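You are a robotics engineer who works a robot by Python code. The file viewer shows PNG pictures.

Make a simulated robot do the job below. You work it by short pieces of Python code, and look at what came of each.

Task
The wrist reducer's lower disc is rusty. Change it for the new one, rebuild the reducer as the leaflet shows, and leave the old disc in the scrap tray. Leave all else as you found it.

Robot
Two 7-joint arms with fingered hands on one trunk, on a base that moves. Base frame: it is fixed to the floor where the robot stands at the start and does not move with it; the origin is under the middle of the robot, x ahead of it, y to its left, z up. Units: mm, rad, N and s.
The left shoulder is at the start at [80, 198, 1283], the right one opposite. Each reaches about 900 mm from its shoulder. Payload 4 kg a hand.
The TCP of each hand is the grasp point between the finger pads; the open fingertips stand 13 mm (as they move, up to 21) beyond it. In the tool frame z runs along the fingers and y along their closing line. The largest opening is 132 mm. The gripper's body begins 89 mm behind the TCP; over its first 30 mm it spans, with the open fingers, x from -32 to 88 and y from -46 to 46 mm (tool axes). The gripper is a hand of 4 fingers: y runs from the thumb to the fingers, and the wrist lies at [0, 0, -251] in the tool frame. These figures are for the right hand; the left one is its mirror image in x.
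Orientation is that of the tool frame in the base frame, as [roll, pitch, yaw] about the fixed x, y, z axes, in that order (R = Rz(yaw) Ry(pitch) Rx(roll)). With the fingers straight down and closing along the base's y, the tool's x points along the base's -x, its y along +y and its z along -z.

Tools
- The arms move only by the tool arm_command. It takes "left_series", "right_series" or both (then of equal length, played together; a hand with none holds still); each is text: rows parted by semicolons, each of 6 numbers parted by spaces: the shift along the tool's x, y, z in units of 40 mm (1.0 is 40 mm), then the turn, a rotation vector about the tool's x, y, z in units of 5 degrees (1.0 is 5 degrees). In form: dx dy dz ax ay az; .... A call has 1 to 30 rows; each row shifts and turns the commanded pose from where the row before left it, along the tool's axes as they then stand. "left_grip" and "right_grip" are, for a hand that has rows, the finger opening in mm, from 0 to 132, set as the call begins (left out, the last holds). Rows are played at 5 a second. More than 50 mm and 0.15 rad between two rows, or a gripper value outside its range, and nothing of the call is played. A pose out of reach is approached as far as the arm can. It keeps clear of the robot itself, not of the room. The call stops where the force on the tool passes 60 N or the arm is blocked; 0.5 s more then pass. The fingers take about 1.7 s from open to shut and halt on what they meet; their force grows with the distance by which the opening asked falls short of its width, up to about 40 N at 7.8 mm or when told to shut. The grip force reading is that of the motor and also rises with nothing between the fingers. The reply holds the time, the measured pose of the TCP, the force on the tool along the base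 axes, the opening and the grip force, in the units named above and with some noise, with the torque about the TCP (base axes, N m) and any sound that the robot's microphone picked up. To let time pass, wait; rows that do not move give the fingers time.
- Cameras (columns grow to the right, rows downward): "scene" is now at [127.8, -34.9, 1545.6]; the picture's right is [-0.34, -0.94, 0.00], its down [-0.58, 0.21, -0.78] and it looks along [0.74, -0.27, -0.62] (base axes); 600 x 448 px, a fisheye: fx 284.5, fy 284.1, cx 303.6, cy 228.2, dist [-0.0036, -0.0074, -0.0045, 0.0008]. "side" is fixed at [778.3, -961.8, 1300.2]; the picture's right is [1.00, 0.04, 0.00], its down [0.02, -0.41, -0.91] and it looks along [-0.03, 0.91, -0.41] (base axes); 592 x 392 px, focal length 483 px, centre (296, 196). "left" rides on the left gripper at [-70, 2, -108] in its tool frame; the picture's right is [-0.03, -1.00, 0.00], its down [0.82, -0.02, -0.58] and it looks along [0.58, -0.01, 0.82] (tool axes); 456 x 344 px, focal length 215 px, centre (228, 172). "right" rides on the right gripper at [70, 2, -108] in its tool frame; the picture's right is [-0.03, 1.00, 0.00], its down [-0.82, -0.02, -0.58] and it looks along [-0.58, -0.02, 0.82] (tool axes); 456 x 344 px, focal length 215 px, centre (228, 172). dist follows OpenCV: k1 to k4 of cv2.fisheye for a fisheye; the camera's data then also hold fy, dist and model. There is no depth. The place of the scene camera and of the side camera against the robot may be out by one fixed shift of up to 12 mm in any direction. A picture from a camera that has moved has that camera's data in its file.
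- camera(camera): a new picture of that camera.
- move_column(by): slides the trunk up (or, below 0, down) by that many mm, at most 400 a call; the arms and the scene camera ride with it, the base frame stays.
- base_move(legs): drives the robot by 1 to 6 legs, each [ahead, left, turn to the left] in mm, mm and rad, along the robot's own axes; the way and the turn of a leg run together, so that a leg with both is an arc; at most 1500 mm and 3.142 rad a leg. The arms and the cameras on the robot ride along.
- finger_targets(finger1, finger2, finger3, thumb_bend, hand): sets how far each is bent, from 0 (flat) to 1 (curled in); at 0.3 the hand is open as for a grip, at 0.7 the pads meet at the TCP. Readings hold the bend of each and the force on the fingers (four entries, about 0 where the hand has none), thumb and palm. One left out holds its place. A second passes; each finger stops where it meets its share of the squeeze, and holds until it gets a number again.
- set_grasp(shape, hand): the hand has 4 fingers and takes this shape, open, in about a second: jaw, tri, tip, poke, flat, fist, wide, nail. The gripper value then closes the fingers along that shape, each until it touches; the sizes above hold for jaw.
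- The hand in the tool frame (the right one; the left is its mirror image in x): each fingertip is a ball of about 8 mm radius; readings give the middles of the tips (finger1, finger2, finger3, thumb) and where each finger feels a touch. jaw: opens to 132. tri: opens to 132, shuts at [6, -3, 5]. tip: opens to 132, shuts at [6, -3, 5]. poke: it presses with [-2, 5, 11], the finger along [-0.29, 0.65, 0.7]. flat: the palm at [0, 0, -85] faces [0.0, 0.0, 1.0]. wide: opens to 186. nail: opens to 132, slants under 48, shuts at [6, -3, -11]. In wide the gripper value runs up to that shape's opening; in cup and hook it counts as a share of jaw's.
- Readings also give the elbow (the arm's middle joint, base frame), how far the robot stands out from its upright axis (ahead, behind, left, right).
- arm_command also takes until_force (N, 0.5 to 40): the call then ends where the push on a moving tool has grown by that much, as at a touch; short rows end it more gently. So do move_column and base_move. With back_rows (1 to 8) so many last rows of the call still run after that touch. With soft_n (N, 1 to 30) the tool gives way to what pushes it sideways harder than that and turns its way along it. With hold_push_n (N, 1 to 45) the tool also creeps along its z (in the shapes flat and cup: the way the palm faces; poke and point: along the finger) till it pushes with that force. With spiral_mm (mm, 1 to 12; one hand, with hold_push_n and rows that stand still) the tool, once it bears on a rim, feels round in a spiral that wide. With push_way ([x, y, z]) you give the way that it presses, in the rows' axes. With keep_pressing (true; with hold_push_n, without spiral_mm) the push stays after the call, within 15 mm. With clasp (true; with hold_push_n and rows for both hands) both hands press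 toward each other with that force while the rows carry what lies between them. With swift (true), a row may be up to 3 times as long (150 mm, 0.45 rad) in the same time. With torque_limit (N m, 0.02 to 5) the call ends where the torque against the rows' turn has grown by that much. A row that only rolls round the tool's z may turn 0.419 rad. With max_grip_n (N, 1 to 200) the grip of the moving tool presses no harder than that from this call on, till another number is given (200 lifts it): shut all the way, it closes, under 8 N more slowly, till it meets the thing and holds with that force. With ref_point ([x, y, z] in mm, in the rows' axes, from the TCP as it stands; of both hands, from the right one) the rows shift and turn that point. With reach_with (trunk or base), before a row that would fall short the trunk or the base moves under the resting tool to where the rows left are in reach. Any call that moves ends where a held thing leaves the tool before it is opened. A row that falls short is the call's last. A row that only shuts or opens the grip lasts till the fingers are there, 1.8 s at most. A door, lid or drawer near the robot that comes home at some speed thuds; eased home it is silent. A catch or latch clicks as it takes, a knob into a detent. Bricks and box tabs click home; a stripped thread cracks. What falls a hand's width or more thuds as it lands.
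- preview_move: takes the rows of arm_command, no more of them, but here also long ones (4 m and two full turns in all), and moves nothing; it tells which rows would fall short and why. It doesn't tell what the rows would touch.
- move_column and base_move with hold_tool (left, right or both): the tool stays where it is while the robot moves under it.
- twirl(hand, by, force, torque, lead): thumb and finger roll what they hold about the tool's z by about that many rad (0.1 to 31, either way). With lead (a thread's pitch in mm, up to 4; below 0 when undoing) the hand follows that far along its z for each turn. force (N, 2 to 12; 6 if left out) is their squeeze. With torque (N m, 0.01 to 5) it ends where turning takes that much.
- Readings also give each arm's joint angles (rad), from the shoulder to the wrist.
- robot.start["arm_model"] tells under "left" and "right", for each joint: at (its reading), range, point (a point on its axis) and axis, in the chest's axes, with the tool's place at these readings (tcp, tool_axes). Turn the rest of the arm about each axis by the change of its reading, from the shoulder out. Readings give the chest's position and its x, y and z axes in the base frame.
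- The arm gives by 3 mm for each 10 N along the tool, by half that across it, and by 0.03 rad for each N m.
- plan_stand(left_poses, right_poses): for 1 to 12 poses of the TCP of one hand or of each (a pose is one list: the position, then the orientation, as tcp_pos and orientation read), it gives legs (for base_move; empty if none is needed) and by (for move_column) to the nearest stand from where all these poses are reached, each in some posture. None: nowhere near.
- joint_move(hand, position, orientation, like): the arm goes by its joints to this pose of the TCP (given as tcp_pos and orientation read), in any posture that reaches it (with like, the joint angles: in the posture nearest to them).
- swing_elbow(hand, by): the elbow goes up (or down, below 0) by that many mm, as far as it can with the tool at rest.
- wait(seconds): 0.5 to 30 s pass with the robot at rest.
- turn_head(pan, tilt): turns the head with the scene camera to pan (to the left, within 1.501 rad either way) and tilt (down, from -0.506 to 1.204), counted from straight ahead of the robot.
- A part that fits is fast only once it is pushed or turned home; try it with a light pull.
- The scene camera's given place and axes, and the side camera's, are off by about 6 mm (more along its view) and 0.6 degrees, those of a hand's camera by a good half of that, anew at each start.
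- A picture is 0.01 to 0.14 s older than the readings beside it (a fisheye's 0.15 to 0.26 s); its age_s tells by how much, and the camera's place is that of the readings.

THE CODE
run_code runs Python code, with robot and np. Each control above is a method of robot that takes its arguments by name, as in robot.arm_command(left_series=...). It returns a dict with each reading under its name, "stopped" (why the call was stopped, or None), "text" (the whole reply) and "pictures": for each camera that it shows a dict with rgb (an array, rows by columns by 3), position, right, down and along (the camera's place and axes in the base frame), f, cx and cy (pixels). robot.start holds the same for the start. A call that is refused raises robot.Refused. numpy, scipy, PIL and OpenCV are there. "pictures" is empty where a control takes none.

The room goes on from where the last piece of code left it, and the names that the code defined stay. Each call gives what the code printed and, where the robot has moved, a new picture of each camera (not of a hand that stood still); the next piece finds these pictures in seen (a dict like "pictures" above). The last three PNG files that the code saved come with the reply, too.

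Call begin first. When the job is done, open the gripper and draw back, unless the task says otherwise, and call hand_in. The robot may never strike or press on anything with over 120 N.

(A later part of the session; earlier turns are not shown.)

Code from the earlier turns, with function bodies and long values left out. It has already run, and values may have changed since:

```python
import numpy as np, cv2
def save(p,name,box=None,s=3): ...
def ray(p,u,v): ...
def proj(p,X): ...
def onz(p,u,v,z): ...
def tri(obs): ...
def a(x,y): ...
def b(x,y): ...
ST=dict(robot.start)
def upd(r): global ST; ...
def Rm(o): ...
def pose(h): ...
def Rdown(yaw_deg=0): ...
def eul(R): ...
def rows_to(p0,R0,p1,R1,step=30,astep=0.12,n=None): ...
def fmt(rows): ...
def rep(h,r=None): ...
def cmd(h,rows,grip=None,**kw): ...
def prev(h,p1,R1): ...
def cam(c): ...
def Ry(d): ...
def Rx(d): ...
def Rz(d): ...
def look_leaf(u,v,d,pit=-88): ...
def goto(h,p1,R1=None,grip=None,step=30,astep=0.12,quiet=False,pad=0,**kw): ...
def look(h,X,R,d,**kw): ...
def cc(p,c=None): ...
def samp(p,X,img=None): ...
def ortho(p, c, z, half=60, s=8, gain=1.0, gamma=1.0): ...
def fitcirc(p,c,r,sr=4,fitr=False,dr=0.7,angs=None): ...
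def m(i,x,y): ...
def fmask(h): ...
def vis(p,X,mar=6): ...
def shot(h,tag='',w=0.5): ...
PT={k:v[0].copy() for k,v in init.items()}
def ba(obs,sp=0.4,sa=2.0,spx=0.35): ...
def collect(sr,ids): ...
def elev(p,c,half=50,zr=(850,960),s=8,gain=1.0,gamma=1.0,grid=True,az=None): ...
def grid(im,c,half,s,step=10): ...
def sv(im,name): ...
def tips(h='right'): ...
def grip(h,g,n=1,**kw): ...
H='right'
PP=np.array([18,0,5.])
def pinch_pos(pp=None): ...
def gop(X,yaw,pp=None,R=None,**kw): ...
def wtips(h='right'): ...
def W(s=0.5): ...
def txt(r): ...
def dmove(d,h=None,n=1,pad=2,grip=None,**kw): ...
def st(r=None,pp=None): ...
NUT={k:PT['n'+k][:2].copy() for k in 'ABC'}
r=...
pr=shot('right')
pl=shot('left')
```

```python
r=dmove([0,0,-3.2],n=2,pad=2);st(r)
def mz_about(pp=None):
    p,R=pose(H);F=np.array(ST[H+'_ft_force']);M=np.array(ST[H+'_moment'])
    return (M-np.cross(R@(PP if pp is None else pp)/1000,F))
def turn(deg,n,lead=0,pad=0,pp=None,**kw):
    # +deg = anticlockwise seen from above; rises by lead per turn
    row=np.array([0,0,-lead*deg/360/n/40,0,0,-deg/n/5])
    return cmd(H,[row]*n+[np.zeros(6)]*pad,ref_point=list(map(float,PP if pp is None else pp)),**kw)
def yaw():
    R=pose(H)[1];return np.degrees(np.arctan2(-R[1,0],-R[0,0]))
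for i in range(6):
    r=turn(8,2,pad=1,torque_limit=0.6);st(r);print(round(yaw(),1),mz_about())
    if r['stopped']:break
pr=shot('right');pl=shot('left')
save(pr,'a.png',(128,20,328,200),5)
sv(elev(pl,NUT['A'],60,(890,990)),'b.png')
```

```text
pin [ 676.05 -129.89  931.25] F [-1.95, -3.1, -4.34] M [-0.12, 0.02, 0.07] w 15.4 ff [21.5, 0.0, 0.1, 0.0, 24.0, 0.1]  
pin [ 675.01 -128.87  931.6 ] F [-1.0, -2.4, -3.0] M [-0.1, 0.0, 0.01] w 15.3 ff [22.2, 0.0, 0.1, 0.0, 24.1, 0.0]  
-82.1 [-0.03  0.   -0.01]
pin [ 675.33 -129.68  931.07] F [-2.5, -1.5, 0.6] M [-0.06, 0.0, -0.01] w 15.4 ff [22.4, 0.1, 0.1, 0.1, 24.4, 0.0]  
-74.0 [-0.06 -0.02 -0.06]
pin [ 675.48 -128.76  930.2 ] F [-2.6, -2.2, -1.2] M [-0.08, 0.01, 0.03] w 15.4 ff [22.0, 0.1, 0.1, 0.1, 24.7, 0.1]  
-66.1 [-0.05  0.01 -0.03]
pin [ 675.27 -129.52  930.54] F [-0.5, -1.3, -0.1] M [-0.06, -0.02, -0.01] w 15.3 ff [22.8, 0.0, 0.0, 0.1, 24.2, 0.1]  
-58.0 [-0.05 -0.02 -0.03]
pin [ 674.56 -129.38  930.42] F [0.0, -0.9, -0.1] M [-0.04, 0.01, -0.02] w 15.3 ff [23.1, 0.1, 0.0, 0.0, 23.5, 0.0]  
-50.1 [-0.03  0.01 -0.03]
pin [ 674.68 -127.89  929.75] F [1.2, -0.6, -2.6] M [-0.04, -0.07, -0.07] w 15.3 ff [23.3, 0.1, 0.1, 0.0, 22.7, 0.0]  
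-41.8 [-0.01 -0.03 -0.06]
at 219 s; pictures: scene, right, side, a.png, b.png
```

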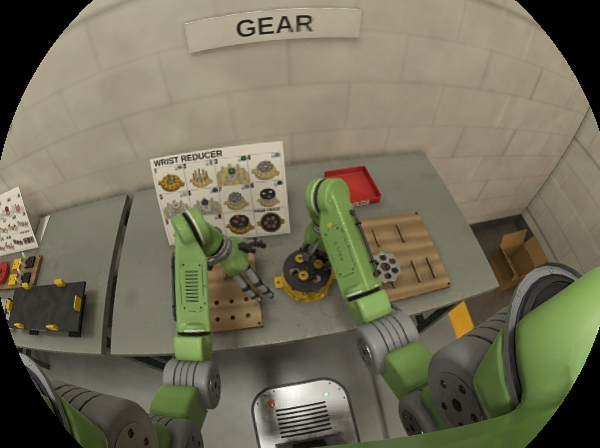

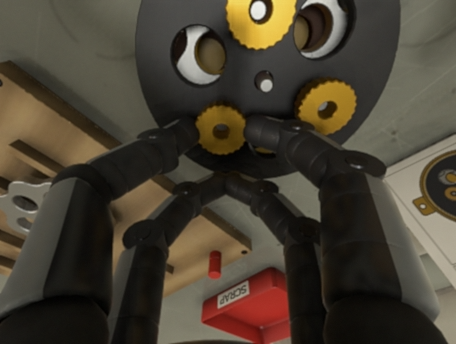

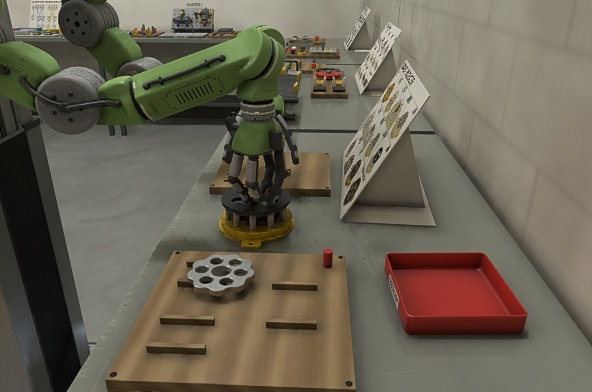

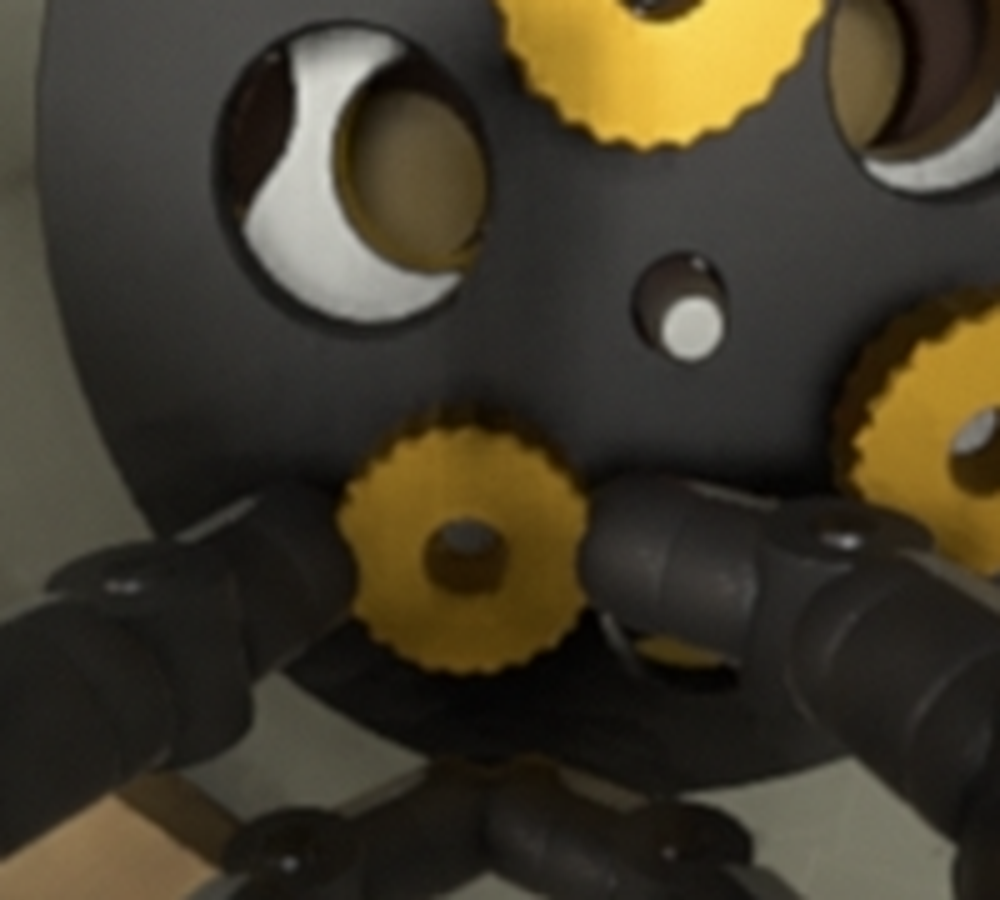

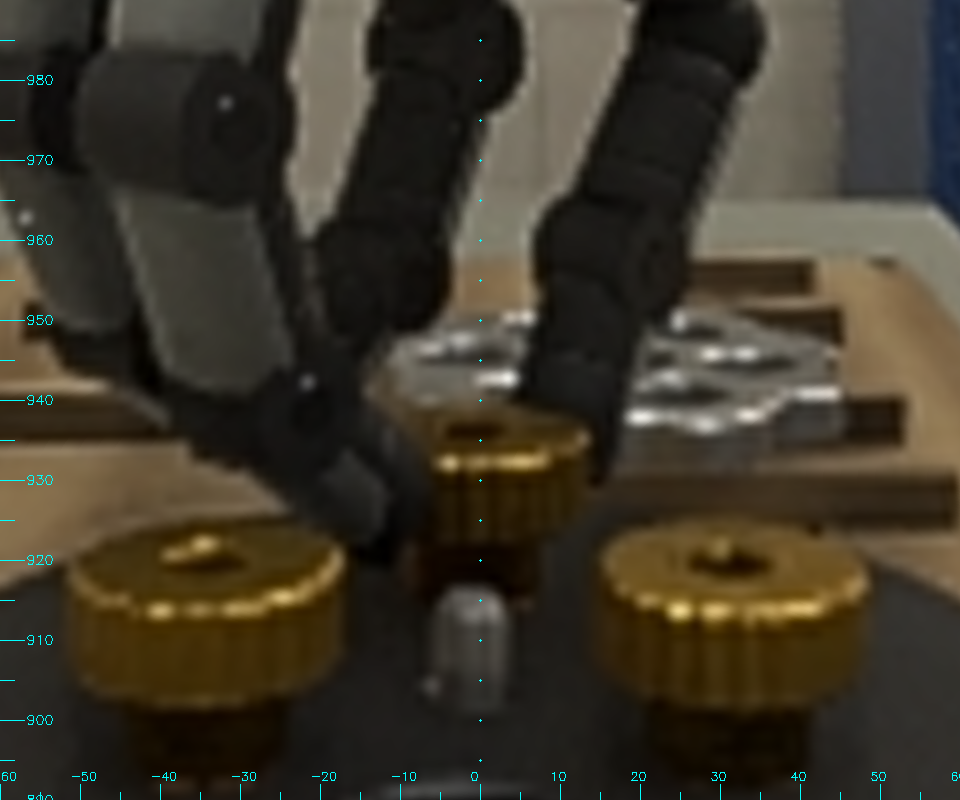

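```python
goto('left',[674,55,950],Rz(90)@Ry(28)@Rdown())
r=grip(H,38,n=4);st(r)
gop([*NUT['A'],948],-42);gop([*NUT['A'],948],-125)
def ft(**kw): return upd(robot.finger_targets(hand=H,**kw))
r=ft(finger2=0.3,finger3=0.3,finger1=0.59,thumb_bend=0.59);print(tips(),ST['right_bend']);st(r)
print(r['text'][-700:])
pr=shot('right');pl=shot('left')
```

```text
left p [675.3  53.4 950.9] eul [-179.85  -28.02  -89.95] F [0.5, -0.4, -0.1] M [-0.01, -0.03, -0.02] w 131.7 gf 0.1 stop None t 219.7
pin [ 676.13 -129.45  931.7 ] F [0.08, -0.01, -0.7] M [-0.01, -0.03, -0.04] w 39.7 ff [0.0, 0.0, 0.1, 0.0, 0.0, 0.1]  
right p [ 686.3 -138.9  952.6] eul [179.85   0.   137.97] F [-0.5, -0.5, 0.1] M [-0.03, -0.02, -0.01] w 39.7 gf 0.1 stop None t 222.5
right p [ 663.9 -145.5  951.8] eul [-179.74    0.     55.12] F [0.3, 0.2, 0.4] M [0.01, 0.02, 0.01] w 39.7 gf 0.0 stop None t 225.7
[[ 17.8  25.6   5.7]
 [-17.9  58.4   6. ]
 [-17.9 -59.4   6.9]
 [ 17.7 -26.1   5.7]] [0.59, 0.39, 0.39, 0.58]
pin [ 674.28 -130.43  947.18] F [-0.16, 0.31, -0.06] M [-0.02, 0.01, -0.02] w 37.3 ff [0.0, 0.0, 0.0, 0.0, 0.1, 0.1]  
4]
right_mean force: [-0.16, 0.31, -0.06]
right_moment: [-0.02, 0.01, -0.02]
right_width: 37.3
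right_finger_force: 0.0
right_shape: fingers
right_bend: [0.59, 0.39, 0.39, 0.58]
right_finger forces: [0.0, 0.0, 0.0, 0.0, 0.1, 0.1]
right_fingertips: [[17.8, 25.6, 5.7], [-17.9, 58.4, 6.0], [-17.9, -59.4, 6.9], [17.7, -26.1, 5.7]]
right_joint angles: [-0.136, -0.195, 0.822, 1.398, 1.962, 2.738, 2.704]
right_elbow: [374.5, -185.2, 1104.9]
trunk travel left (down, up): [-791.0, 49.0]
robot x, y, heading: [197.4, -0.9, 0.0]
stands out: [558.0, 275.0, 275.0, 275.0]
chest position: [203.8, 0.2, 1383.6]
chest axes: [[1.0, 0.0, -0.002], [0.0, 1.0, 0.0], [0.002, 0.0, 1.0]]
head pan, tilt: [-0.202, 0.951]
at 228 s; pictures: scene, right, left, side
```

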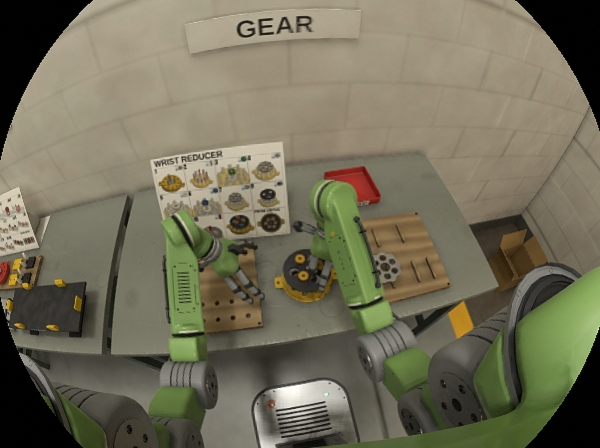

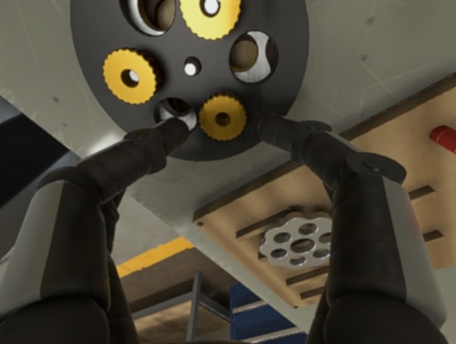

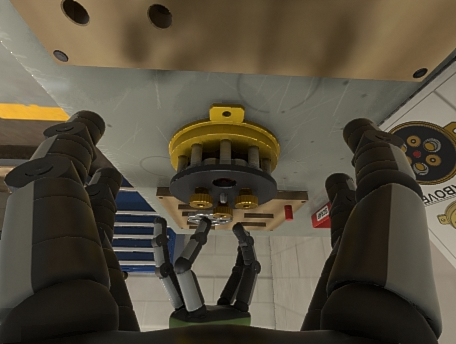

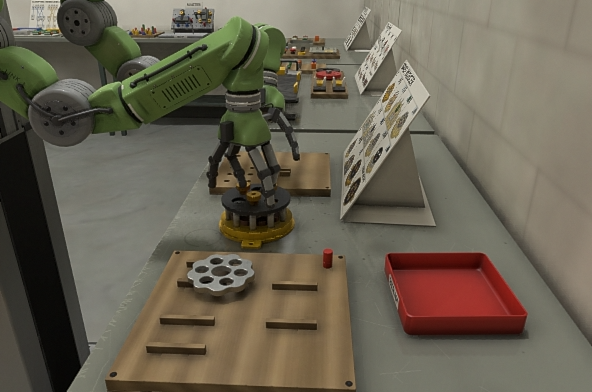

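```python
r=ft(finger2=0.2,finger3=0.2);W(1);print(tips())
def see_nut(xy,z,h='right'):
    p=shot(h);c,r_,s=fitcirc(p,[xy[0],xy[1],z],13.2,sr=3);c2,_,s2=fitcirc(p,c,4.15,sr=1)
    return c2,c,p
c2,c,p=see_nut(NUT['A'],935);print(c2,c,pinch_pos())
r=gop([c2[0],c2[1],931.3],-125,step=4,until_force=4);st(r)
r=ft(finger1=0.72,thumb_bend=0.72);st(r);r=W();st(r);print(tips(),r.get('right_touch'))
for i in range(10):
    r=turn(30,4,lead=1.5,pad=1,torque_limit=0.5);print(round(yaw(),1),mz_about(),end=' ');st(r)
    if r['stopped'] or np.abs(ST['right_ft_force']).max()>10:break
pr=shot('right');pl=shot('left')
save(pr,'a.png',(128,20,328,200),5)
sv(elev(pl,NUT['A'],60,(890,990)),'b.png')
```

```text
[[ 17.8  25.6   5.7]
 [-18.5  83.5   1.5]
 [-17.4 -84.2   1.5]
 [ 17.7 -26.1   5.7]]
[ 674.35 -128.36  935.  ] [ 674.68 -128.62  935.  ] [ 674.28 -130.43  947.18]
right p [ 663.8 -143.   936.5] eul [-179.91    0.06   55.12] F [-0.3, -0.2, 0.4] M [0.02, -0.03, 0.01] w 37.2 gf 0.0 stop None t 232.0
pin [ 674.08 -128.23  931.48] F [-0.3, -0.2, 0.4] M [0.02, -0.03, 0.01] w 37.2 ff [0.1, 0.0, 0.0, 0.0, 0.0, 0.0]  
pin [ 671.35 -124.61  932.57] F [-4.77, 1.71, 2.39] M [0.08, -0.04, 0.17] w 22.7 ff [9.4, 0.0, 0.0, 0.0, 19.2, 0.0]  
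pin [ 671.32 -124.59  932.57] F [-9.57, 3.62, 4.26] M [0.07, -0.03, 0.16] w 22.7 ff [9.2, 0.0, 0.0, 0.0, 19.4, 0.0]  
[[ 17.6  23.3   7. ]
 [-18.5  83.5   1.5]
 [-17.4 -84.2   1.5]
 [ 18.3 -14.3   7.5]] [[19.3, 18.0, 7.4], None, None, [19.6, -8.9, 8.1]]
-94.5 [-0.04 -0.03 -0.04] pin [ 669.47 -127.24  931.35] F [-12.3, -0.9, 4.6] M [0.04, 0.02, 0.18] w 22.7 ff [8.6, 0.1, 0.1, 0.1, 20.5, 0.0]
at 236 s; pictures: scene, right, side, a.png, b.png
```

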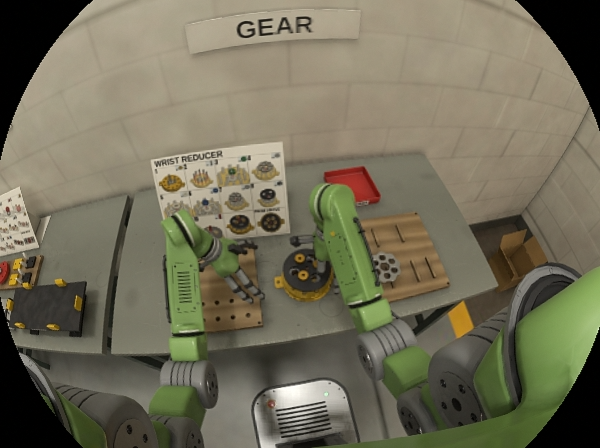

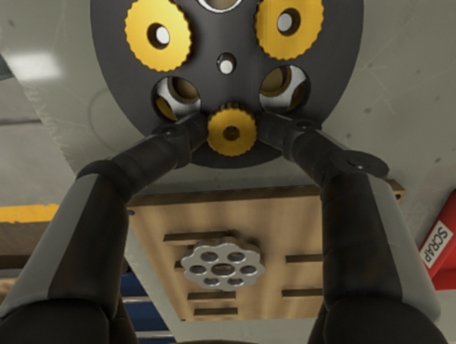

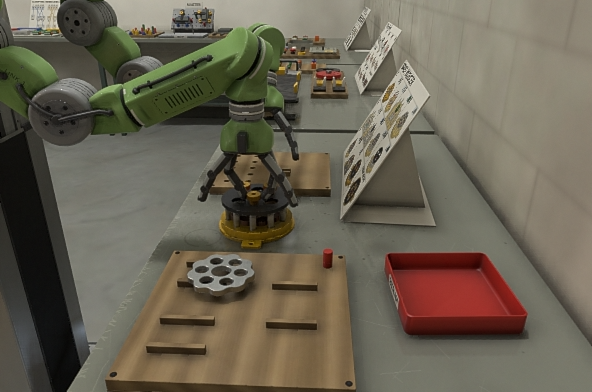

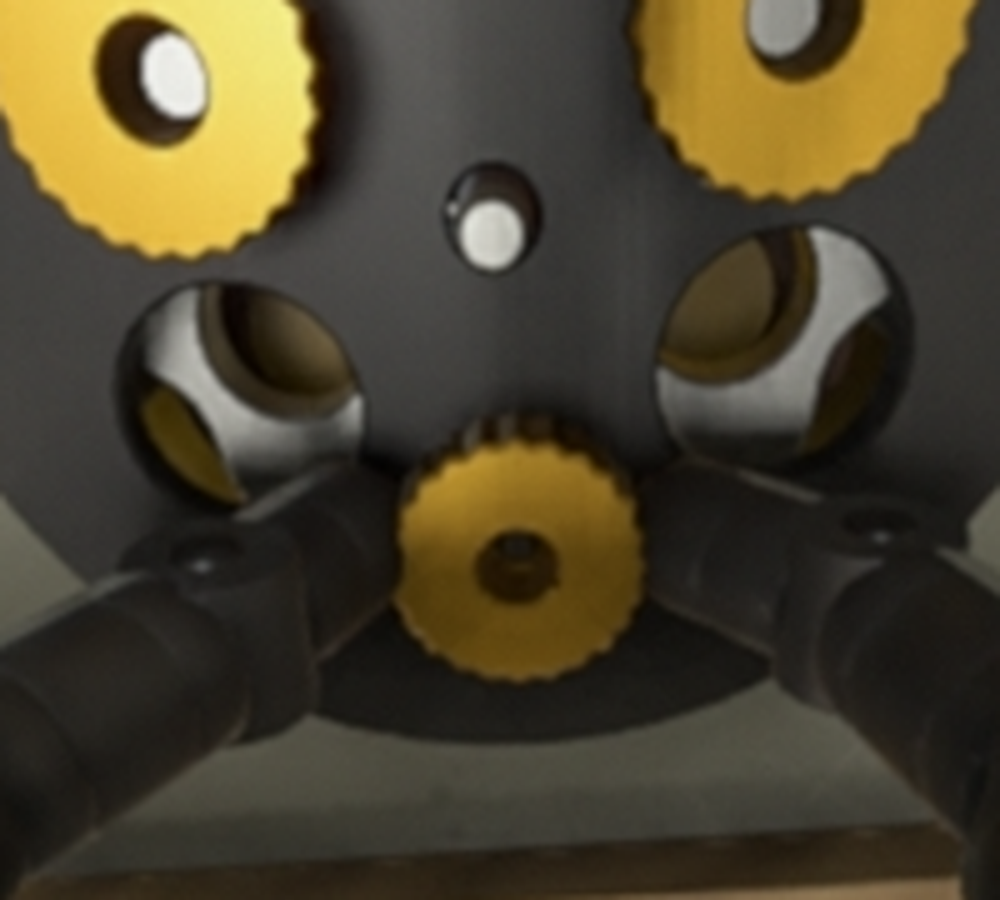

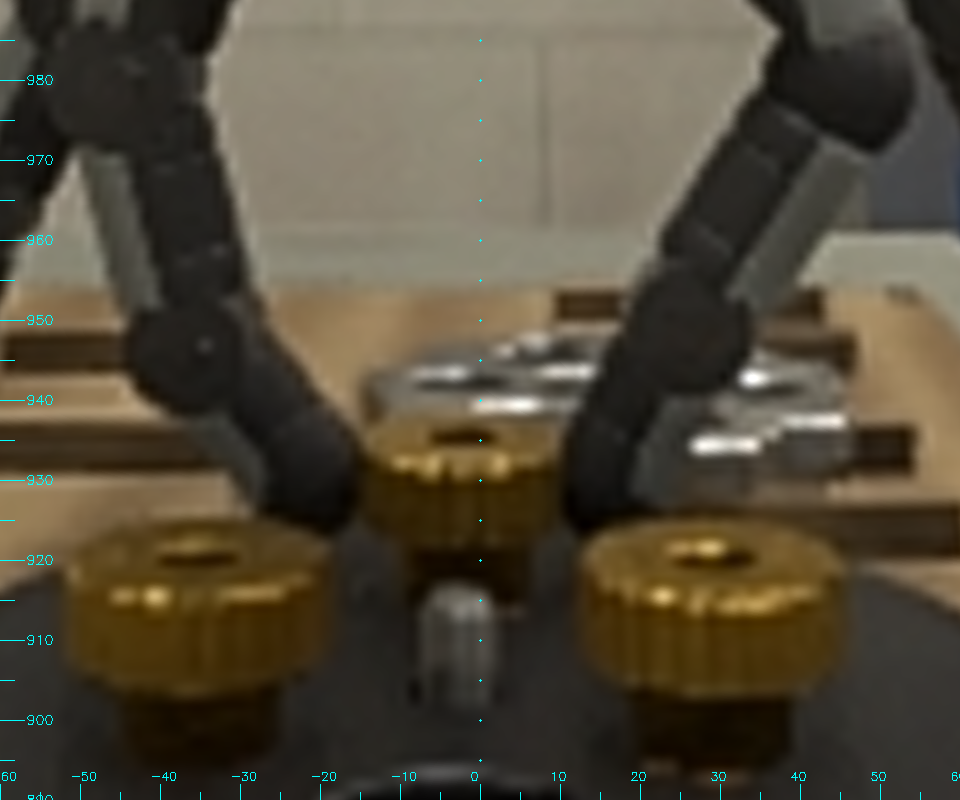

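```python
r=grip(H,38,n=6);st(r)
gop([*NUT['A'],948],-95);gop([*NUT['A'],948],-130,pad=1)
c2,c,p=see_nut(NUT['A'],935.3);print(c2,c,pinch_pos())
r=gop([c2[0],c2[1],931.5],-130,step=4,until_force=4);st(r)
r=grip(H,0,n=7,max_grip_n=18);st(r)
r=ft(finger2=0.2,finger3=0.2);st(r);r=W(1);st(r);print(tips(),r.get('right_touch'))
```

```text
pin [ 672.16 -126.94  931.65] F [-5.99, -0.14, 3.61] M [0.04, 0.12, 0.05] w 18.0 ff [3.3, 0.1, 0.0, 0.1, 8.5, 0.0]  
right p [ 674.  -147.9  952.2] eul [179.28   0.17  84.8 ] F [-0.4, 0.4, -0.3] M [-0.03, 0.02, -0.01] w 36.1 gf 0.1 stop stopped in row 1 (right hand): the held thing left the tool; the commanded pose is now the measured one t 239.0
right p [ 660.5 -143.   953.6] eul [-179.74    0.06   50.25] F [-0.1, 0.5, 1.1] M [0.02, -0.01, -0.03] w 36.9 gf 0.0 stop None t 240.6
[ 673.85 -128.62  935.3 ] [ 674.19 -129.03  935.3 ] [ 671.85 -129.03  948.46]
right p [ 664.6 -140.5  937.1] eul [179.91  -0.17  49.85] F [0.0, 0.8, -0.7] M [0.0, -0.01, 0.01] w 36.9 gf 0.1 stop None t 242.6
pin [ 676.22 -126.74  932.15] F [0.0, 0.8, -0.7] M [0.0, -0.01, 0.01] w 36.9 ff [0.0, 0.0, 0.0, 0.0, 0.0, 0.1]  
pin [ 676.42 -126.64  931.95] F [0.02, 0.1, 0.2] M [0.01, -0.03, 0.0] w 14.1 ff [8.5, 0.1, 0.1, 0.1, 8.2, 0.1]  
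pin [ 676.42 -126.64  931.85] F [1.18, 0.59, 0.02] M [-0.01, -0.02, 0.01] w 22.9 ff [10.3, 0.1, 0.0, 0.0, 9.9, 0.0]  
pin [ 676.42 -126.64  931.85] F [0.6, 0.74, -0.08] M [-0.02, 0.02, 0.02] w 22.9 ff [10.2, 0.1, 0.0, 0.0, 10.0, 0.0]  
[[ 17.5  18.9   4.9]
 [-18.2  44.9  11.5]
 [-17.8 -41.7  12.5]
 [ 18.4 -19.3   5.1]] [[18.5, 14.4, 4.9], None, None, [17.9, -13.8, 4.2]]
at 248 s; pictures: scene, right, side
```

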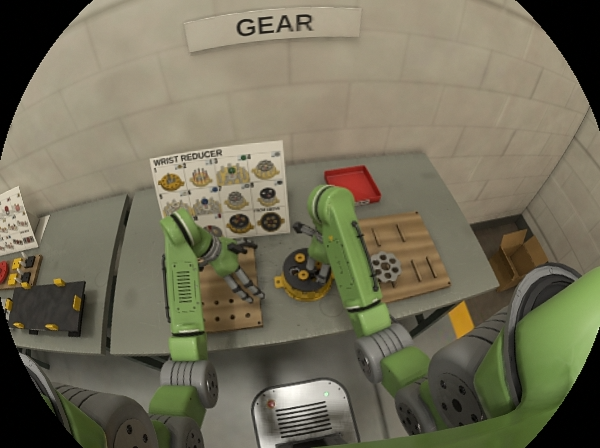

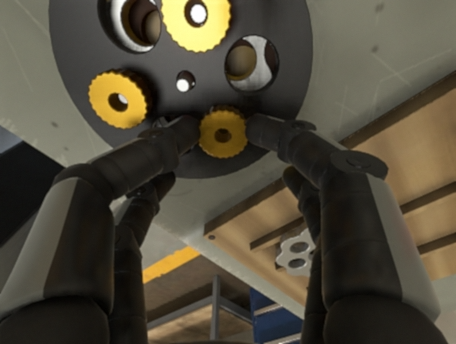

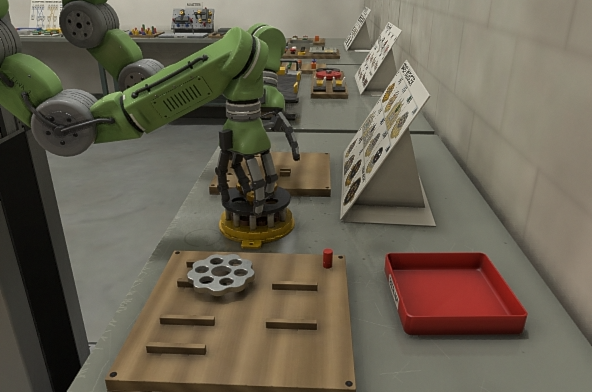

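```python
r=W(1);print(tips(),ST['right_bend'])
r=ft(finger2=0.2,finger3=0.2);print(tips(),ST['right_bend']);st(r);r=W(1);print(tips(),ST['right_bend']);st(r)
pr=shot('right');pl=shot('left');sv(elev(pl,NUT['A'],100,(890,1020),s=6),'b.png')
```

```text
[[ 17.5  18.9   4.9]
 [-18.2  44.9  11.5]
 [-17.8 -41.7  12.5]
 [ 18.4 -19.3   5.1]] [0.64, 0.46, 0.49, 0.63]
[[ 17.5  18.9   4.9]
 [-17.3  74.6   3.6]
 [-17.1 -72.5   6.1]
 [ 18.4 -19.3   5.1]] [0.64, 0.29, 0.31, 0.63]
pin [ 676.42 -126.64  931.85] F [0.64, 0.71, 0.18] M [-0.03, 0.0, 0.0] w 22.9 ff [10.1, 0.0, 0.1, 0.0, 9.9, 0.0]  
[[ 17.5  18.9   4.9]
 [-18.3  80.2   1.8]
 [-18.6 -76.    4.1]
 [ 18.4 -19.3   5.1]] [0.64, 0.25, 0.28, 0.63]
pin [ 676.42 -126.64  931.85] F [0.61, 1.03, 0.04] M [-0.02, 0.02, 0.02] w 22.9 ff [10.1, 0.0, 0.1, 0.1, 9.9, 0.1]
at 252 s; pictures: scene, side, b.png
```

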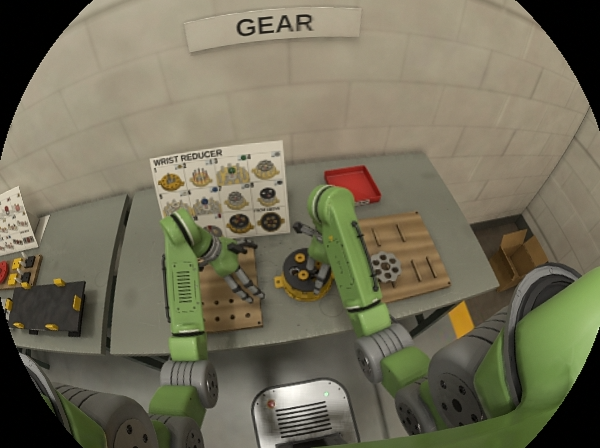

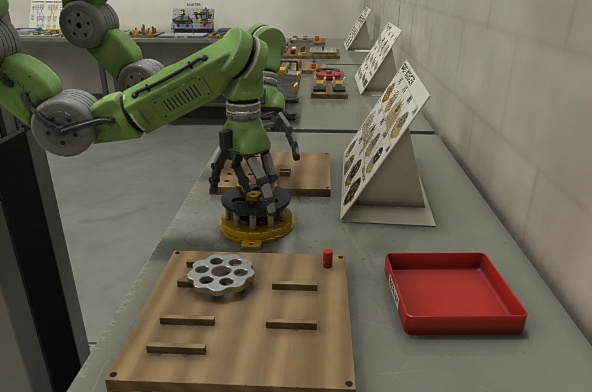

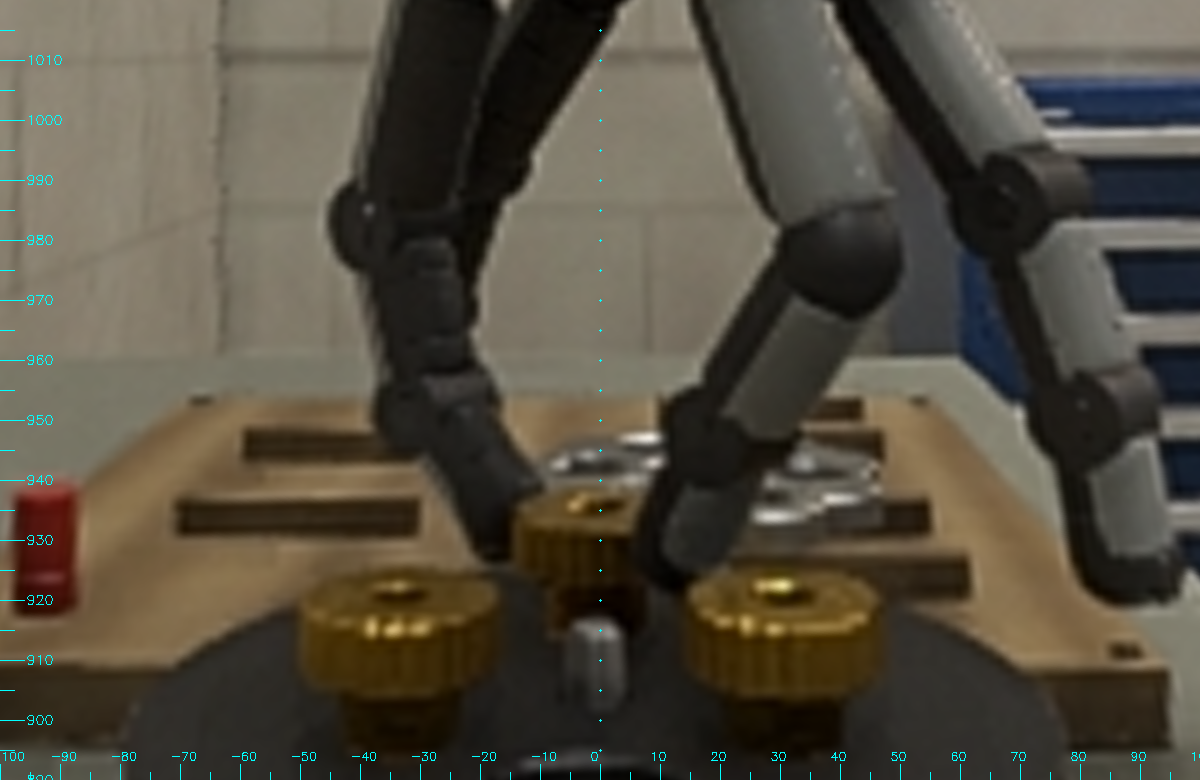

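```python
def intool(X,p=None):
    t,R=pose(H) if p is None else (p['tcp'],p['R'])
    return R.T@(np.array(X)-t)
c2,c,p=see_nut(NUT['A'],935.3);print(c2,c,intool(c2),intool(c))
sv(grid(ortho(p,NUT['A'],935.3,40,10),0,40,10),'a.png')
```

```text
[ 674.32 -129.4   935.3 ] [ 674.94 -129.71  935.3 ] [14.55  0.18  1.54] [14.71  0.86  1.55]
at 252 s; pictures: scene, side, a.png
```

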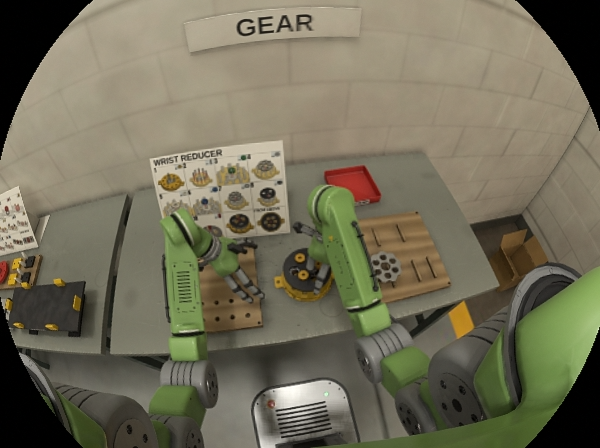

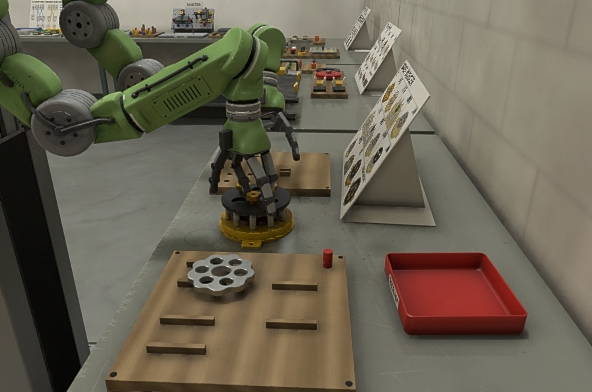

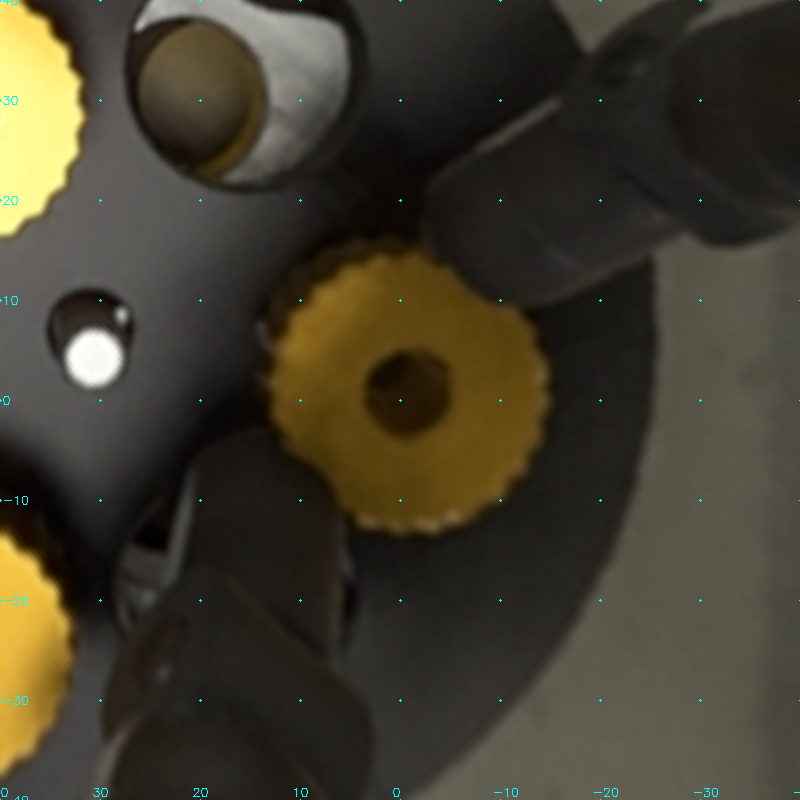

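```python
pp=np.array([14.6,0.4,5])
def stroke(total,pp,lead,piece=30,tl=0.5,fz0=0,verbose=True):
    done=0;log=[]
    corr=np.zeros(3)
    while abs(done)<abs(total)-1e-6:
        d=np.sign(total)*min(piece,abs(total-done));n=max(2,int(np.ceil(abs(d)/8)))
        R=pose(H)[1];rows=[]
        for i in range(n):
            Ri=R@Rz(-d*i/n)
            rows.append(np.r_[Ri.T@(corr+[0,0,lead*d/360])/n/40,0,0,-d/n/5])
        r=cmd(H,rows+[np.zeros(6)]*2,ref_point=list(map(float,pp)),torque_limit=tl);done+=d
        F=np.array(r.get(H+'_mean force',ST[H+'_ft_force']))
        corr=np.clip((F-[0,0,fz0])/np.array([8,8,5.]),-1,1)
        m=mz_about(pp)[2];log.append((yaw(),pinch_pos(pp)[2],F[2],m))
        if verbose: print('yaw %.0f Mz %.2f'%(yaw(),m),end=' ');st(r,pp)
        if r['stopped'] or np.abs(F).max()>14:break
    return r,np.array(log)
r,lg=stroke(320,pp,1.5)
c2,c,p=see_nut(NUT['A'],937);print(c2,c,intool(c2),intool(c))
pl=shot('left');sv(elev(pl,NUT['A'],60,(890,990)),'b.png')
```

```text
yaw -100 Mz -0.03 pin [ 673.23 -130.31  932.32] F [2.54, 1.07, 0.36] M [-0.02, -0.05, -0.06] w 22.9 ff [11.2, 0.1, 0.0, 0.1, 9.3, 0.1]  
yaw -70 Mz -0.04 pin [ 674.79 -129.7   930.22] F [3.09, 0.98, 0.54] M [0.04, -0.02, -0.1] w 22.9 ff [11.8, 0.0, 0.1, 0.0, 8.4, 0.0]  
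yaw -40 Mz -0.05 pin [ 674.58 -128.91  930.37] F [1.67, 2.74, 0.29] M [0.06, 0.0, -0.09] w 22.9 ff [11.6, 0.0, 0.1, 0.0, 8.6, 0.1]  
yaw -10 Mz -0.04 pin [ 675.13 -128.76  931.4 ] F [1.2, 3.22, 0.03] M [0.06, -0.02, -0.1] w 22.9 ff [11.6, 0.0, 0.0, 0.0, 7.7, 0.1]  
yaw 20 Mz -0.03 pin [ 674.54 -129.29  931.7 ] F [1.41, 2.48, 1.04] M [0.07, 0.02, -0.07] w 22.8 ff [10.6, 0.1, 0.0, 0.0, 8.8, 0.1]  
yaw 50 Mz -0.06 pin [ 674.96 -128.55  931.83] F [-1.04, 3.63, -0.54] M [0.03, 0.03, -0.11] w 22.8 ff [11.1, 0.0, 0.0, 0.0, 7.8, 0.0]  
yaw 80 Mz -0.06 pin [ 673.82 -128.89  931.78] F [-2.58, 2.11, 1.07] M [0.0, 0.07, -0.1] w 22.8 ff [10.9, 0.0, 0.1, 0.0, 8.3, 0.0]  
yaw 110 Mz 0.01 pin [ 673.42 -127.7   932.23] F [-1.4, 1.83, 0.26] M [0.02, 0.04, -0.01] w 22.3 ff [10.1, 0.0, 0.0, 0.1, 8.9, 0.0]  
yaw 140 Mz -0.07 pin [ 675.19 -127.35  932.23] F [-1.71, -0.87, 0.6] M [-0.05, 0.0, -0.09] w 22.5 ff [10.4, 0.0, 0.0, 0.0, 9.6, 0.0]  
yaw 170 Mz -0.04 pin [ 673.81 -129.58  932.23] F [-0.51, 1.04, 0.33] M [0.02, -0.02, -0.02] w 22.5 ff [9.3, 0.0, 0.0, 0.1, 10.5, 0.0]  
yaw -170 Mz -0.03 pin [ 673.39 -128.57  932.76] F [-0.09, -0.63, 0.46] M [-0.03, 0.02, -0.04] w 22.5 ff [10.1, 0.0, 0.1, 0.0, 9.6, 0.1]  
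[ 673.81 -128.09  937.  ] [ 674.63 -127.86  937.  ] [15.1   0.11  0.76] [15.95  0.02  0.76]
at 268 s; pictures: scene, right, side, b.png
```

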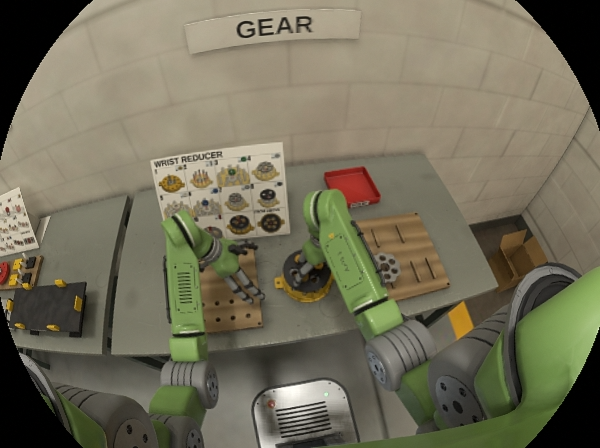

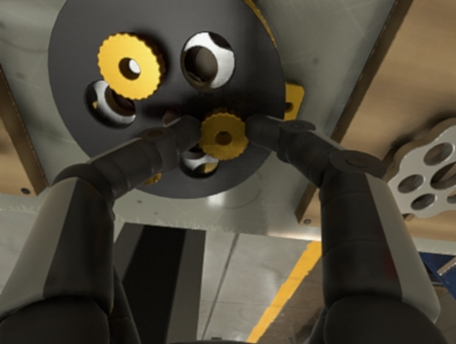

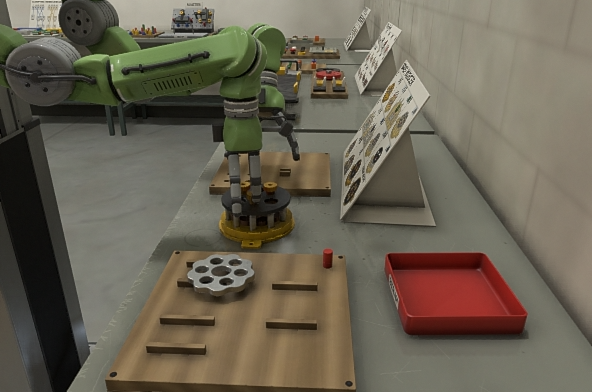

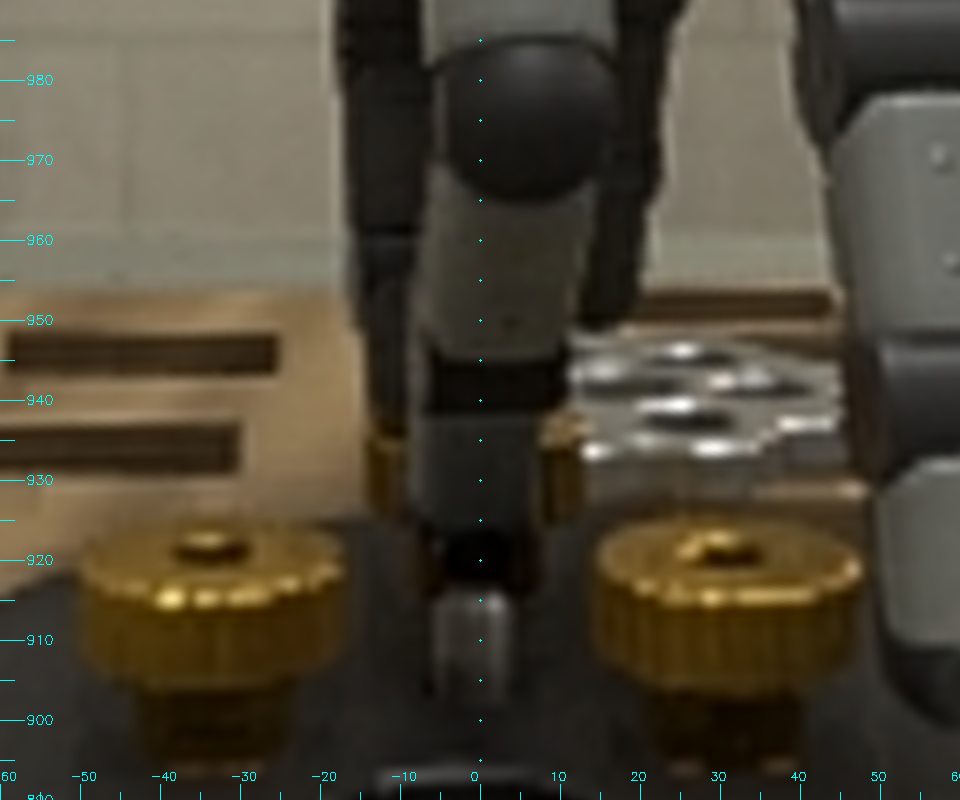

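```python
def pulltest(pp=None,mx=5,f=3.5):
    tot=0
    while tot<mx:
        r=dmove([0,0,1.25],pad=2);tot+=1.25
        F=r.get(H+'_mean force',ST[H+'_ft_force'])
        if F[2]<-f: 
            print('held at',tot,F);r=dmove([0,0,-tot],pad=1);return True
    print('free',F);return False
print(pulltest())
def release_lift(dz=16):
    r=ft(finger1=0.59,thumb_bend=0.585);st(r)
    r=dmove([0,0,dz],n=2,pad=0);st(r)
release_lift()
pl=shot('left');sv(elev(pl,NUT['A'],60,(890,990)),'b.png')
```

```text
held at 2.5 [0.38, -0.71, -4.46]
True
pin [ 678.27 -128.    932.47] F [-0.26, -0.02, 0.1] M [-0.01, 0.02, 0.03] w 31.5 ff [0.1, 0.0, 0.0, 0.0, 1.2, 0.1]  
pin [ 676.97 -128.3   948.67] F [0.4, 0.3, -0.4] M [0.01, -0.02, -0.02] w 38.8 ff [0.0, 0.0, 0.1, 0.1, 0.0, 0.1]
at 273 s; pictures: scene, right, side, b.png
```

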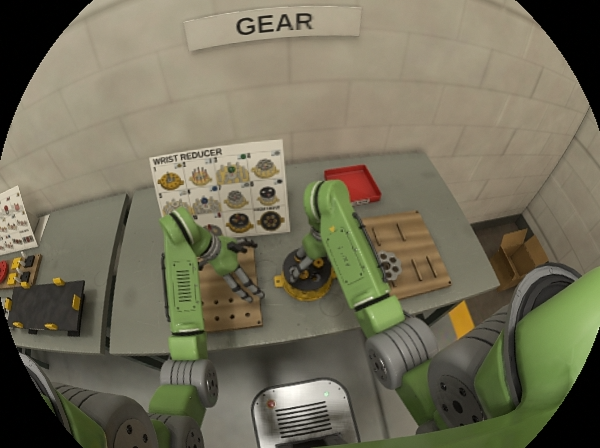

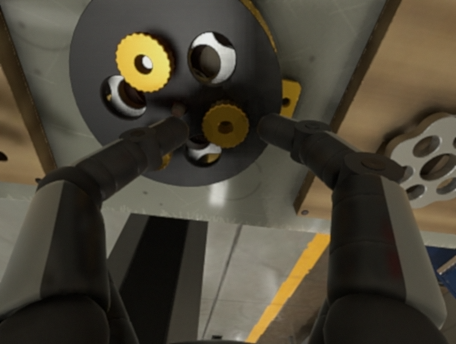

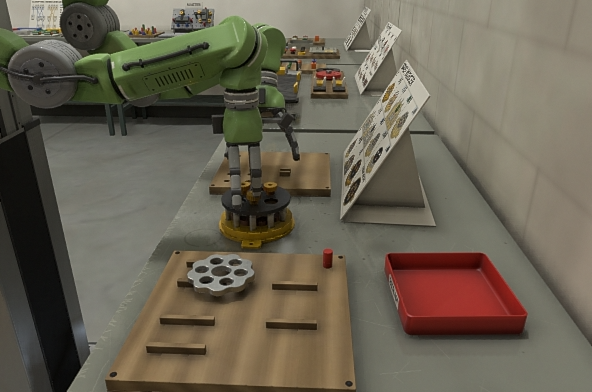

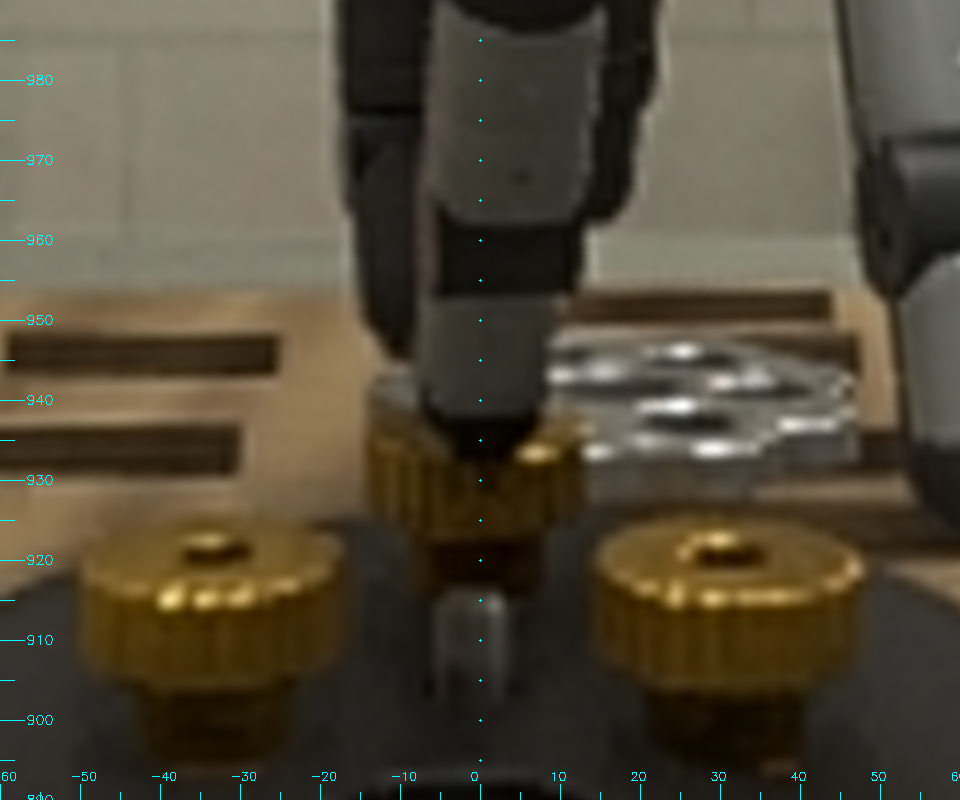

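```python
YAW=[190.]
def roll_to(y_from,y_to):
    d=y_to-y_from;n=int(np.ceil(abs(d)/18))
    r=cmd(H,[np.array([0,0,0,0,0,-d/n/5])]*n)
    if r['stopped']:print(r['stopped'])
    return r
def servo_nut(xy,ztop,y,zp,tol=0.7,it=3):
    for i in range(it):
        c2,c,p=see_nut(xy,ztop);c=(c+c2)/2
        e=c[:2]-pinch_pos()[:2];ez=zp-pinch_pos()[2]
        if np.linalg.norm(e)<tol and abs(ez)<0.8: break
        if i==it-1: break
        r=gop([c[0],c[1],zp],y,step=5,quiet=True,until_force=4)
        if r['stopped']: print('servo stop');break
    return c,e
def regrip(k,ztop,y0,gn=20):
    gop([*NUT[k],ztop+16],y0,grip=38,quiet=True,pad=3)
    for i in range(4):
        if abs(ST[H+'_width']-38)<3 and np.abs(np.abs(tips()[:,1])-26).max()<4: break
        grip(H,38,n=4)
    c,e=servo_nut(NUT[k],ztop,y0,ztop-3.8,it=4)
    r=grip(H,0,n=8,max_grip_n=gn)
    c2,c,p=see_nut(NUT[k],ztop);pp=intool((c+c2)/2);pp[2]=5
    print('regrip e',e,'pp',pp,'ff',ST[H+'_finger forces'],'F',r.get(H+'_mean force'))
    return pp
def idle_open():
    for i in range(3):
        r=ft(finger2=0.2,finger3=0.2)
        if min(abs(tips()[1,1]),abs(tips()[2,1]))>70:break
    return r
def release_lift(dz=18):
    r=ft(finger1=0.58,thumb_bend=0.575);r=W(0.5)
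    r=dmove([0,0,dz],n=2,pad=0)
    return r
zt={'A':936.3,'B':934.8,'C':934.8};turns={'A':400/360,'B':0,'C':0}
def undo(k,y0,y1,ycur,nmax=3,lead=1.3):
    for j in range(nmax):
        if abs(ycur-y0)>30: roll_to(ycur,y0)
        pp=regrip(k,zt[k],y0);z0=pinch_pos()[2]
        idle_open()
        r,lg=stroke(y1-y0,pp,lead,piece=40,verbose=False)
        print('Mz',lg[:,3].round(2),'Fz',lg[:,2].round(1),'dz',(pinch_pos()[2]-z0).round(1),r['stopped'])
        if r['stopped'] or len(lg)<np.ceil((y1-y0)/40): return 'stop'
        ycur=y1;zt[k]+=lead*(y1-y0)/360;turns[k]+=(y1-y0)/360
        if not pulltest(): return 'free'
        release_lift()
    return 'more'
print(undo('A',-130,190,190,2),turns,zt)
roll_to(190,90)
pl=shot('left');sv(elev(pl,NUT['A'],60,(890,990)),'b.png')
```

```text
regrip e [-1.94 -1.92] pp [14.28 -0.43  5.  ] ff [16.9, 0.0, 0.0, 0.1, 16.5, 0.1] F [0.09, 0.38, 0.21]
Mz [-0.03 -0.05 -0.03 -0.04 -0.06  0.02 -0.05 -0.05] Fz [-0.2 -0.1  0.8 -0.2  0.1  0.2  1.7  0.2] dz 1.7 None
held at 3.75 [2.82, 3.12, -4.71]
regrip e [-0.43 -0.34] pp [16.2  -0.41  5.  ] ff [17.4, 0.1, 0.1, 0.0, 17.6, 0.1] F [0.02, 0.16, 0.12]
Mz [-0.02 -0.03  0.02  0.   -0.03 -0.02 -0.04 -0.03] Fz [ 0.3  0.2 -0.1  0.1  0.   0.6 -0.1 -0.9] dz 2.4 None
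held at 1.25 [-0.19, 1.63, -4.6]
more {'A': 2.888888888888889, 'B': 0, 'C': 0} {'A': 938.6111111111111, 'B': 934.8, 'C': 934.8}
at 344 s; pictures: scene, right, side, b.png
```

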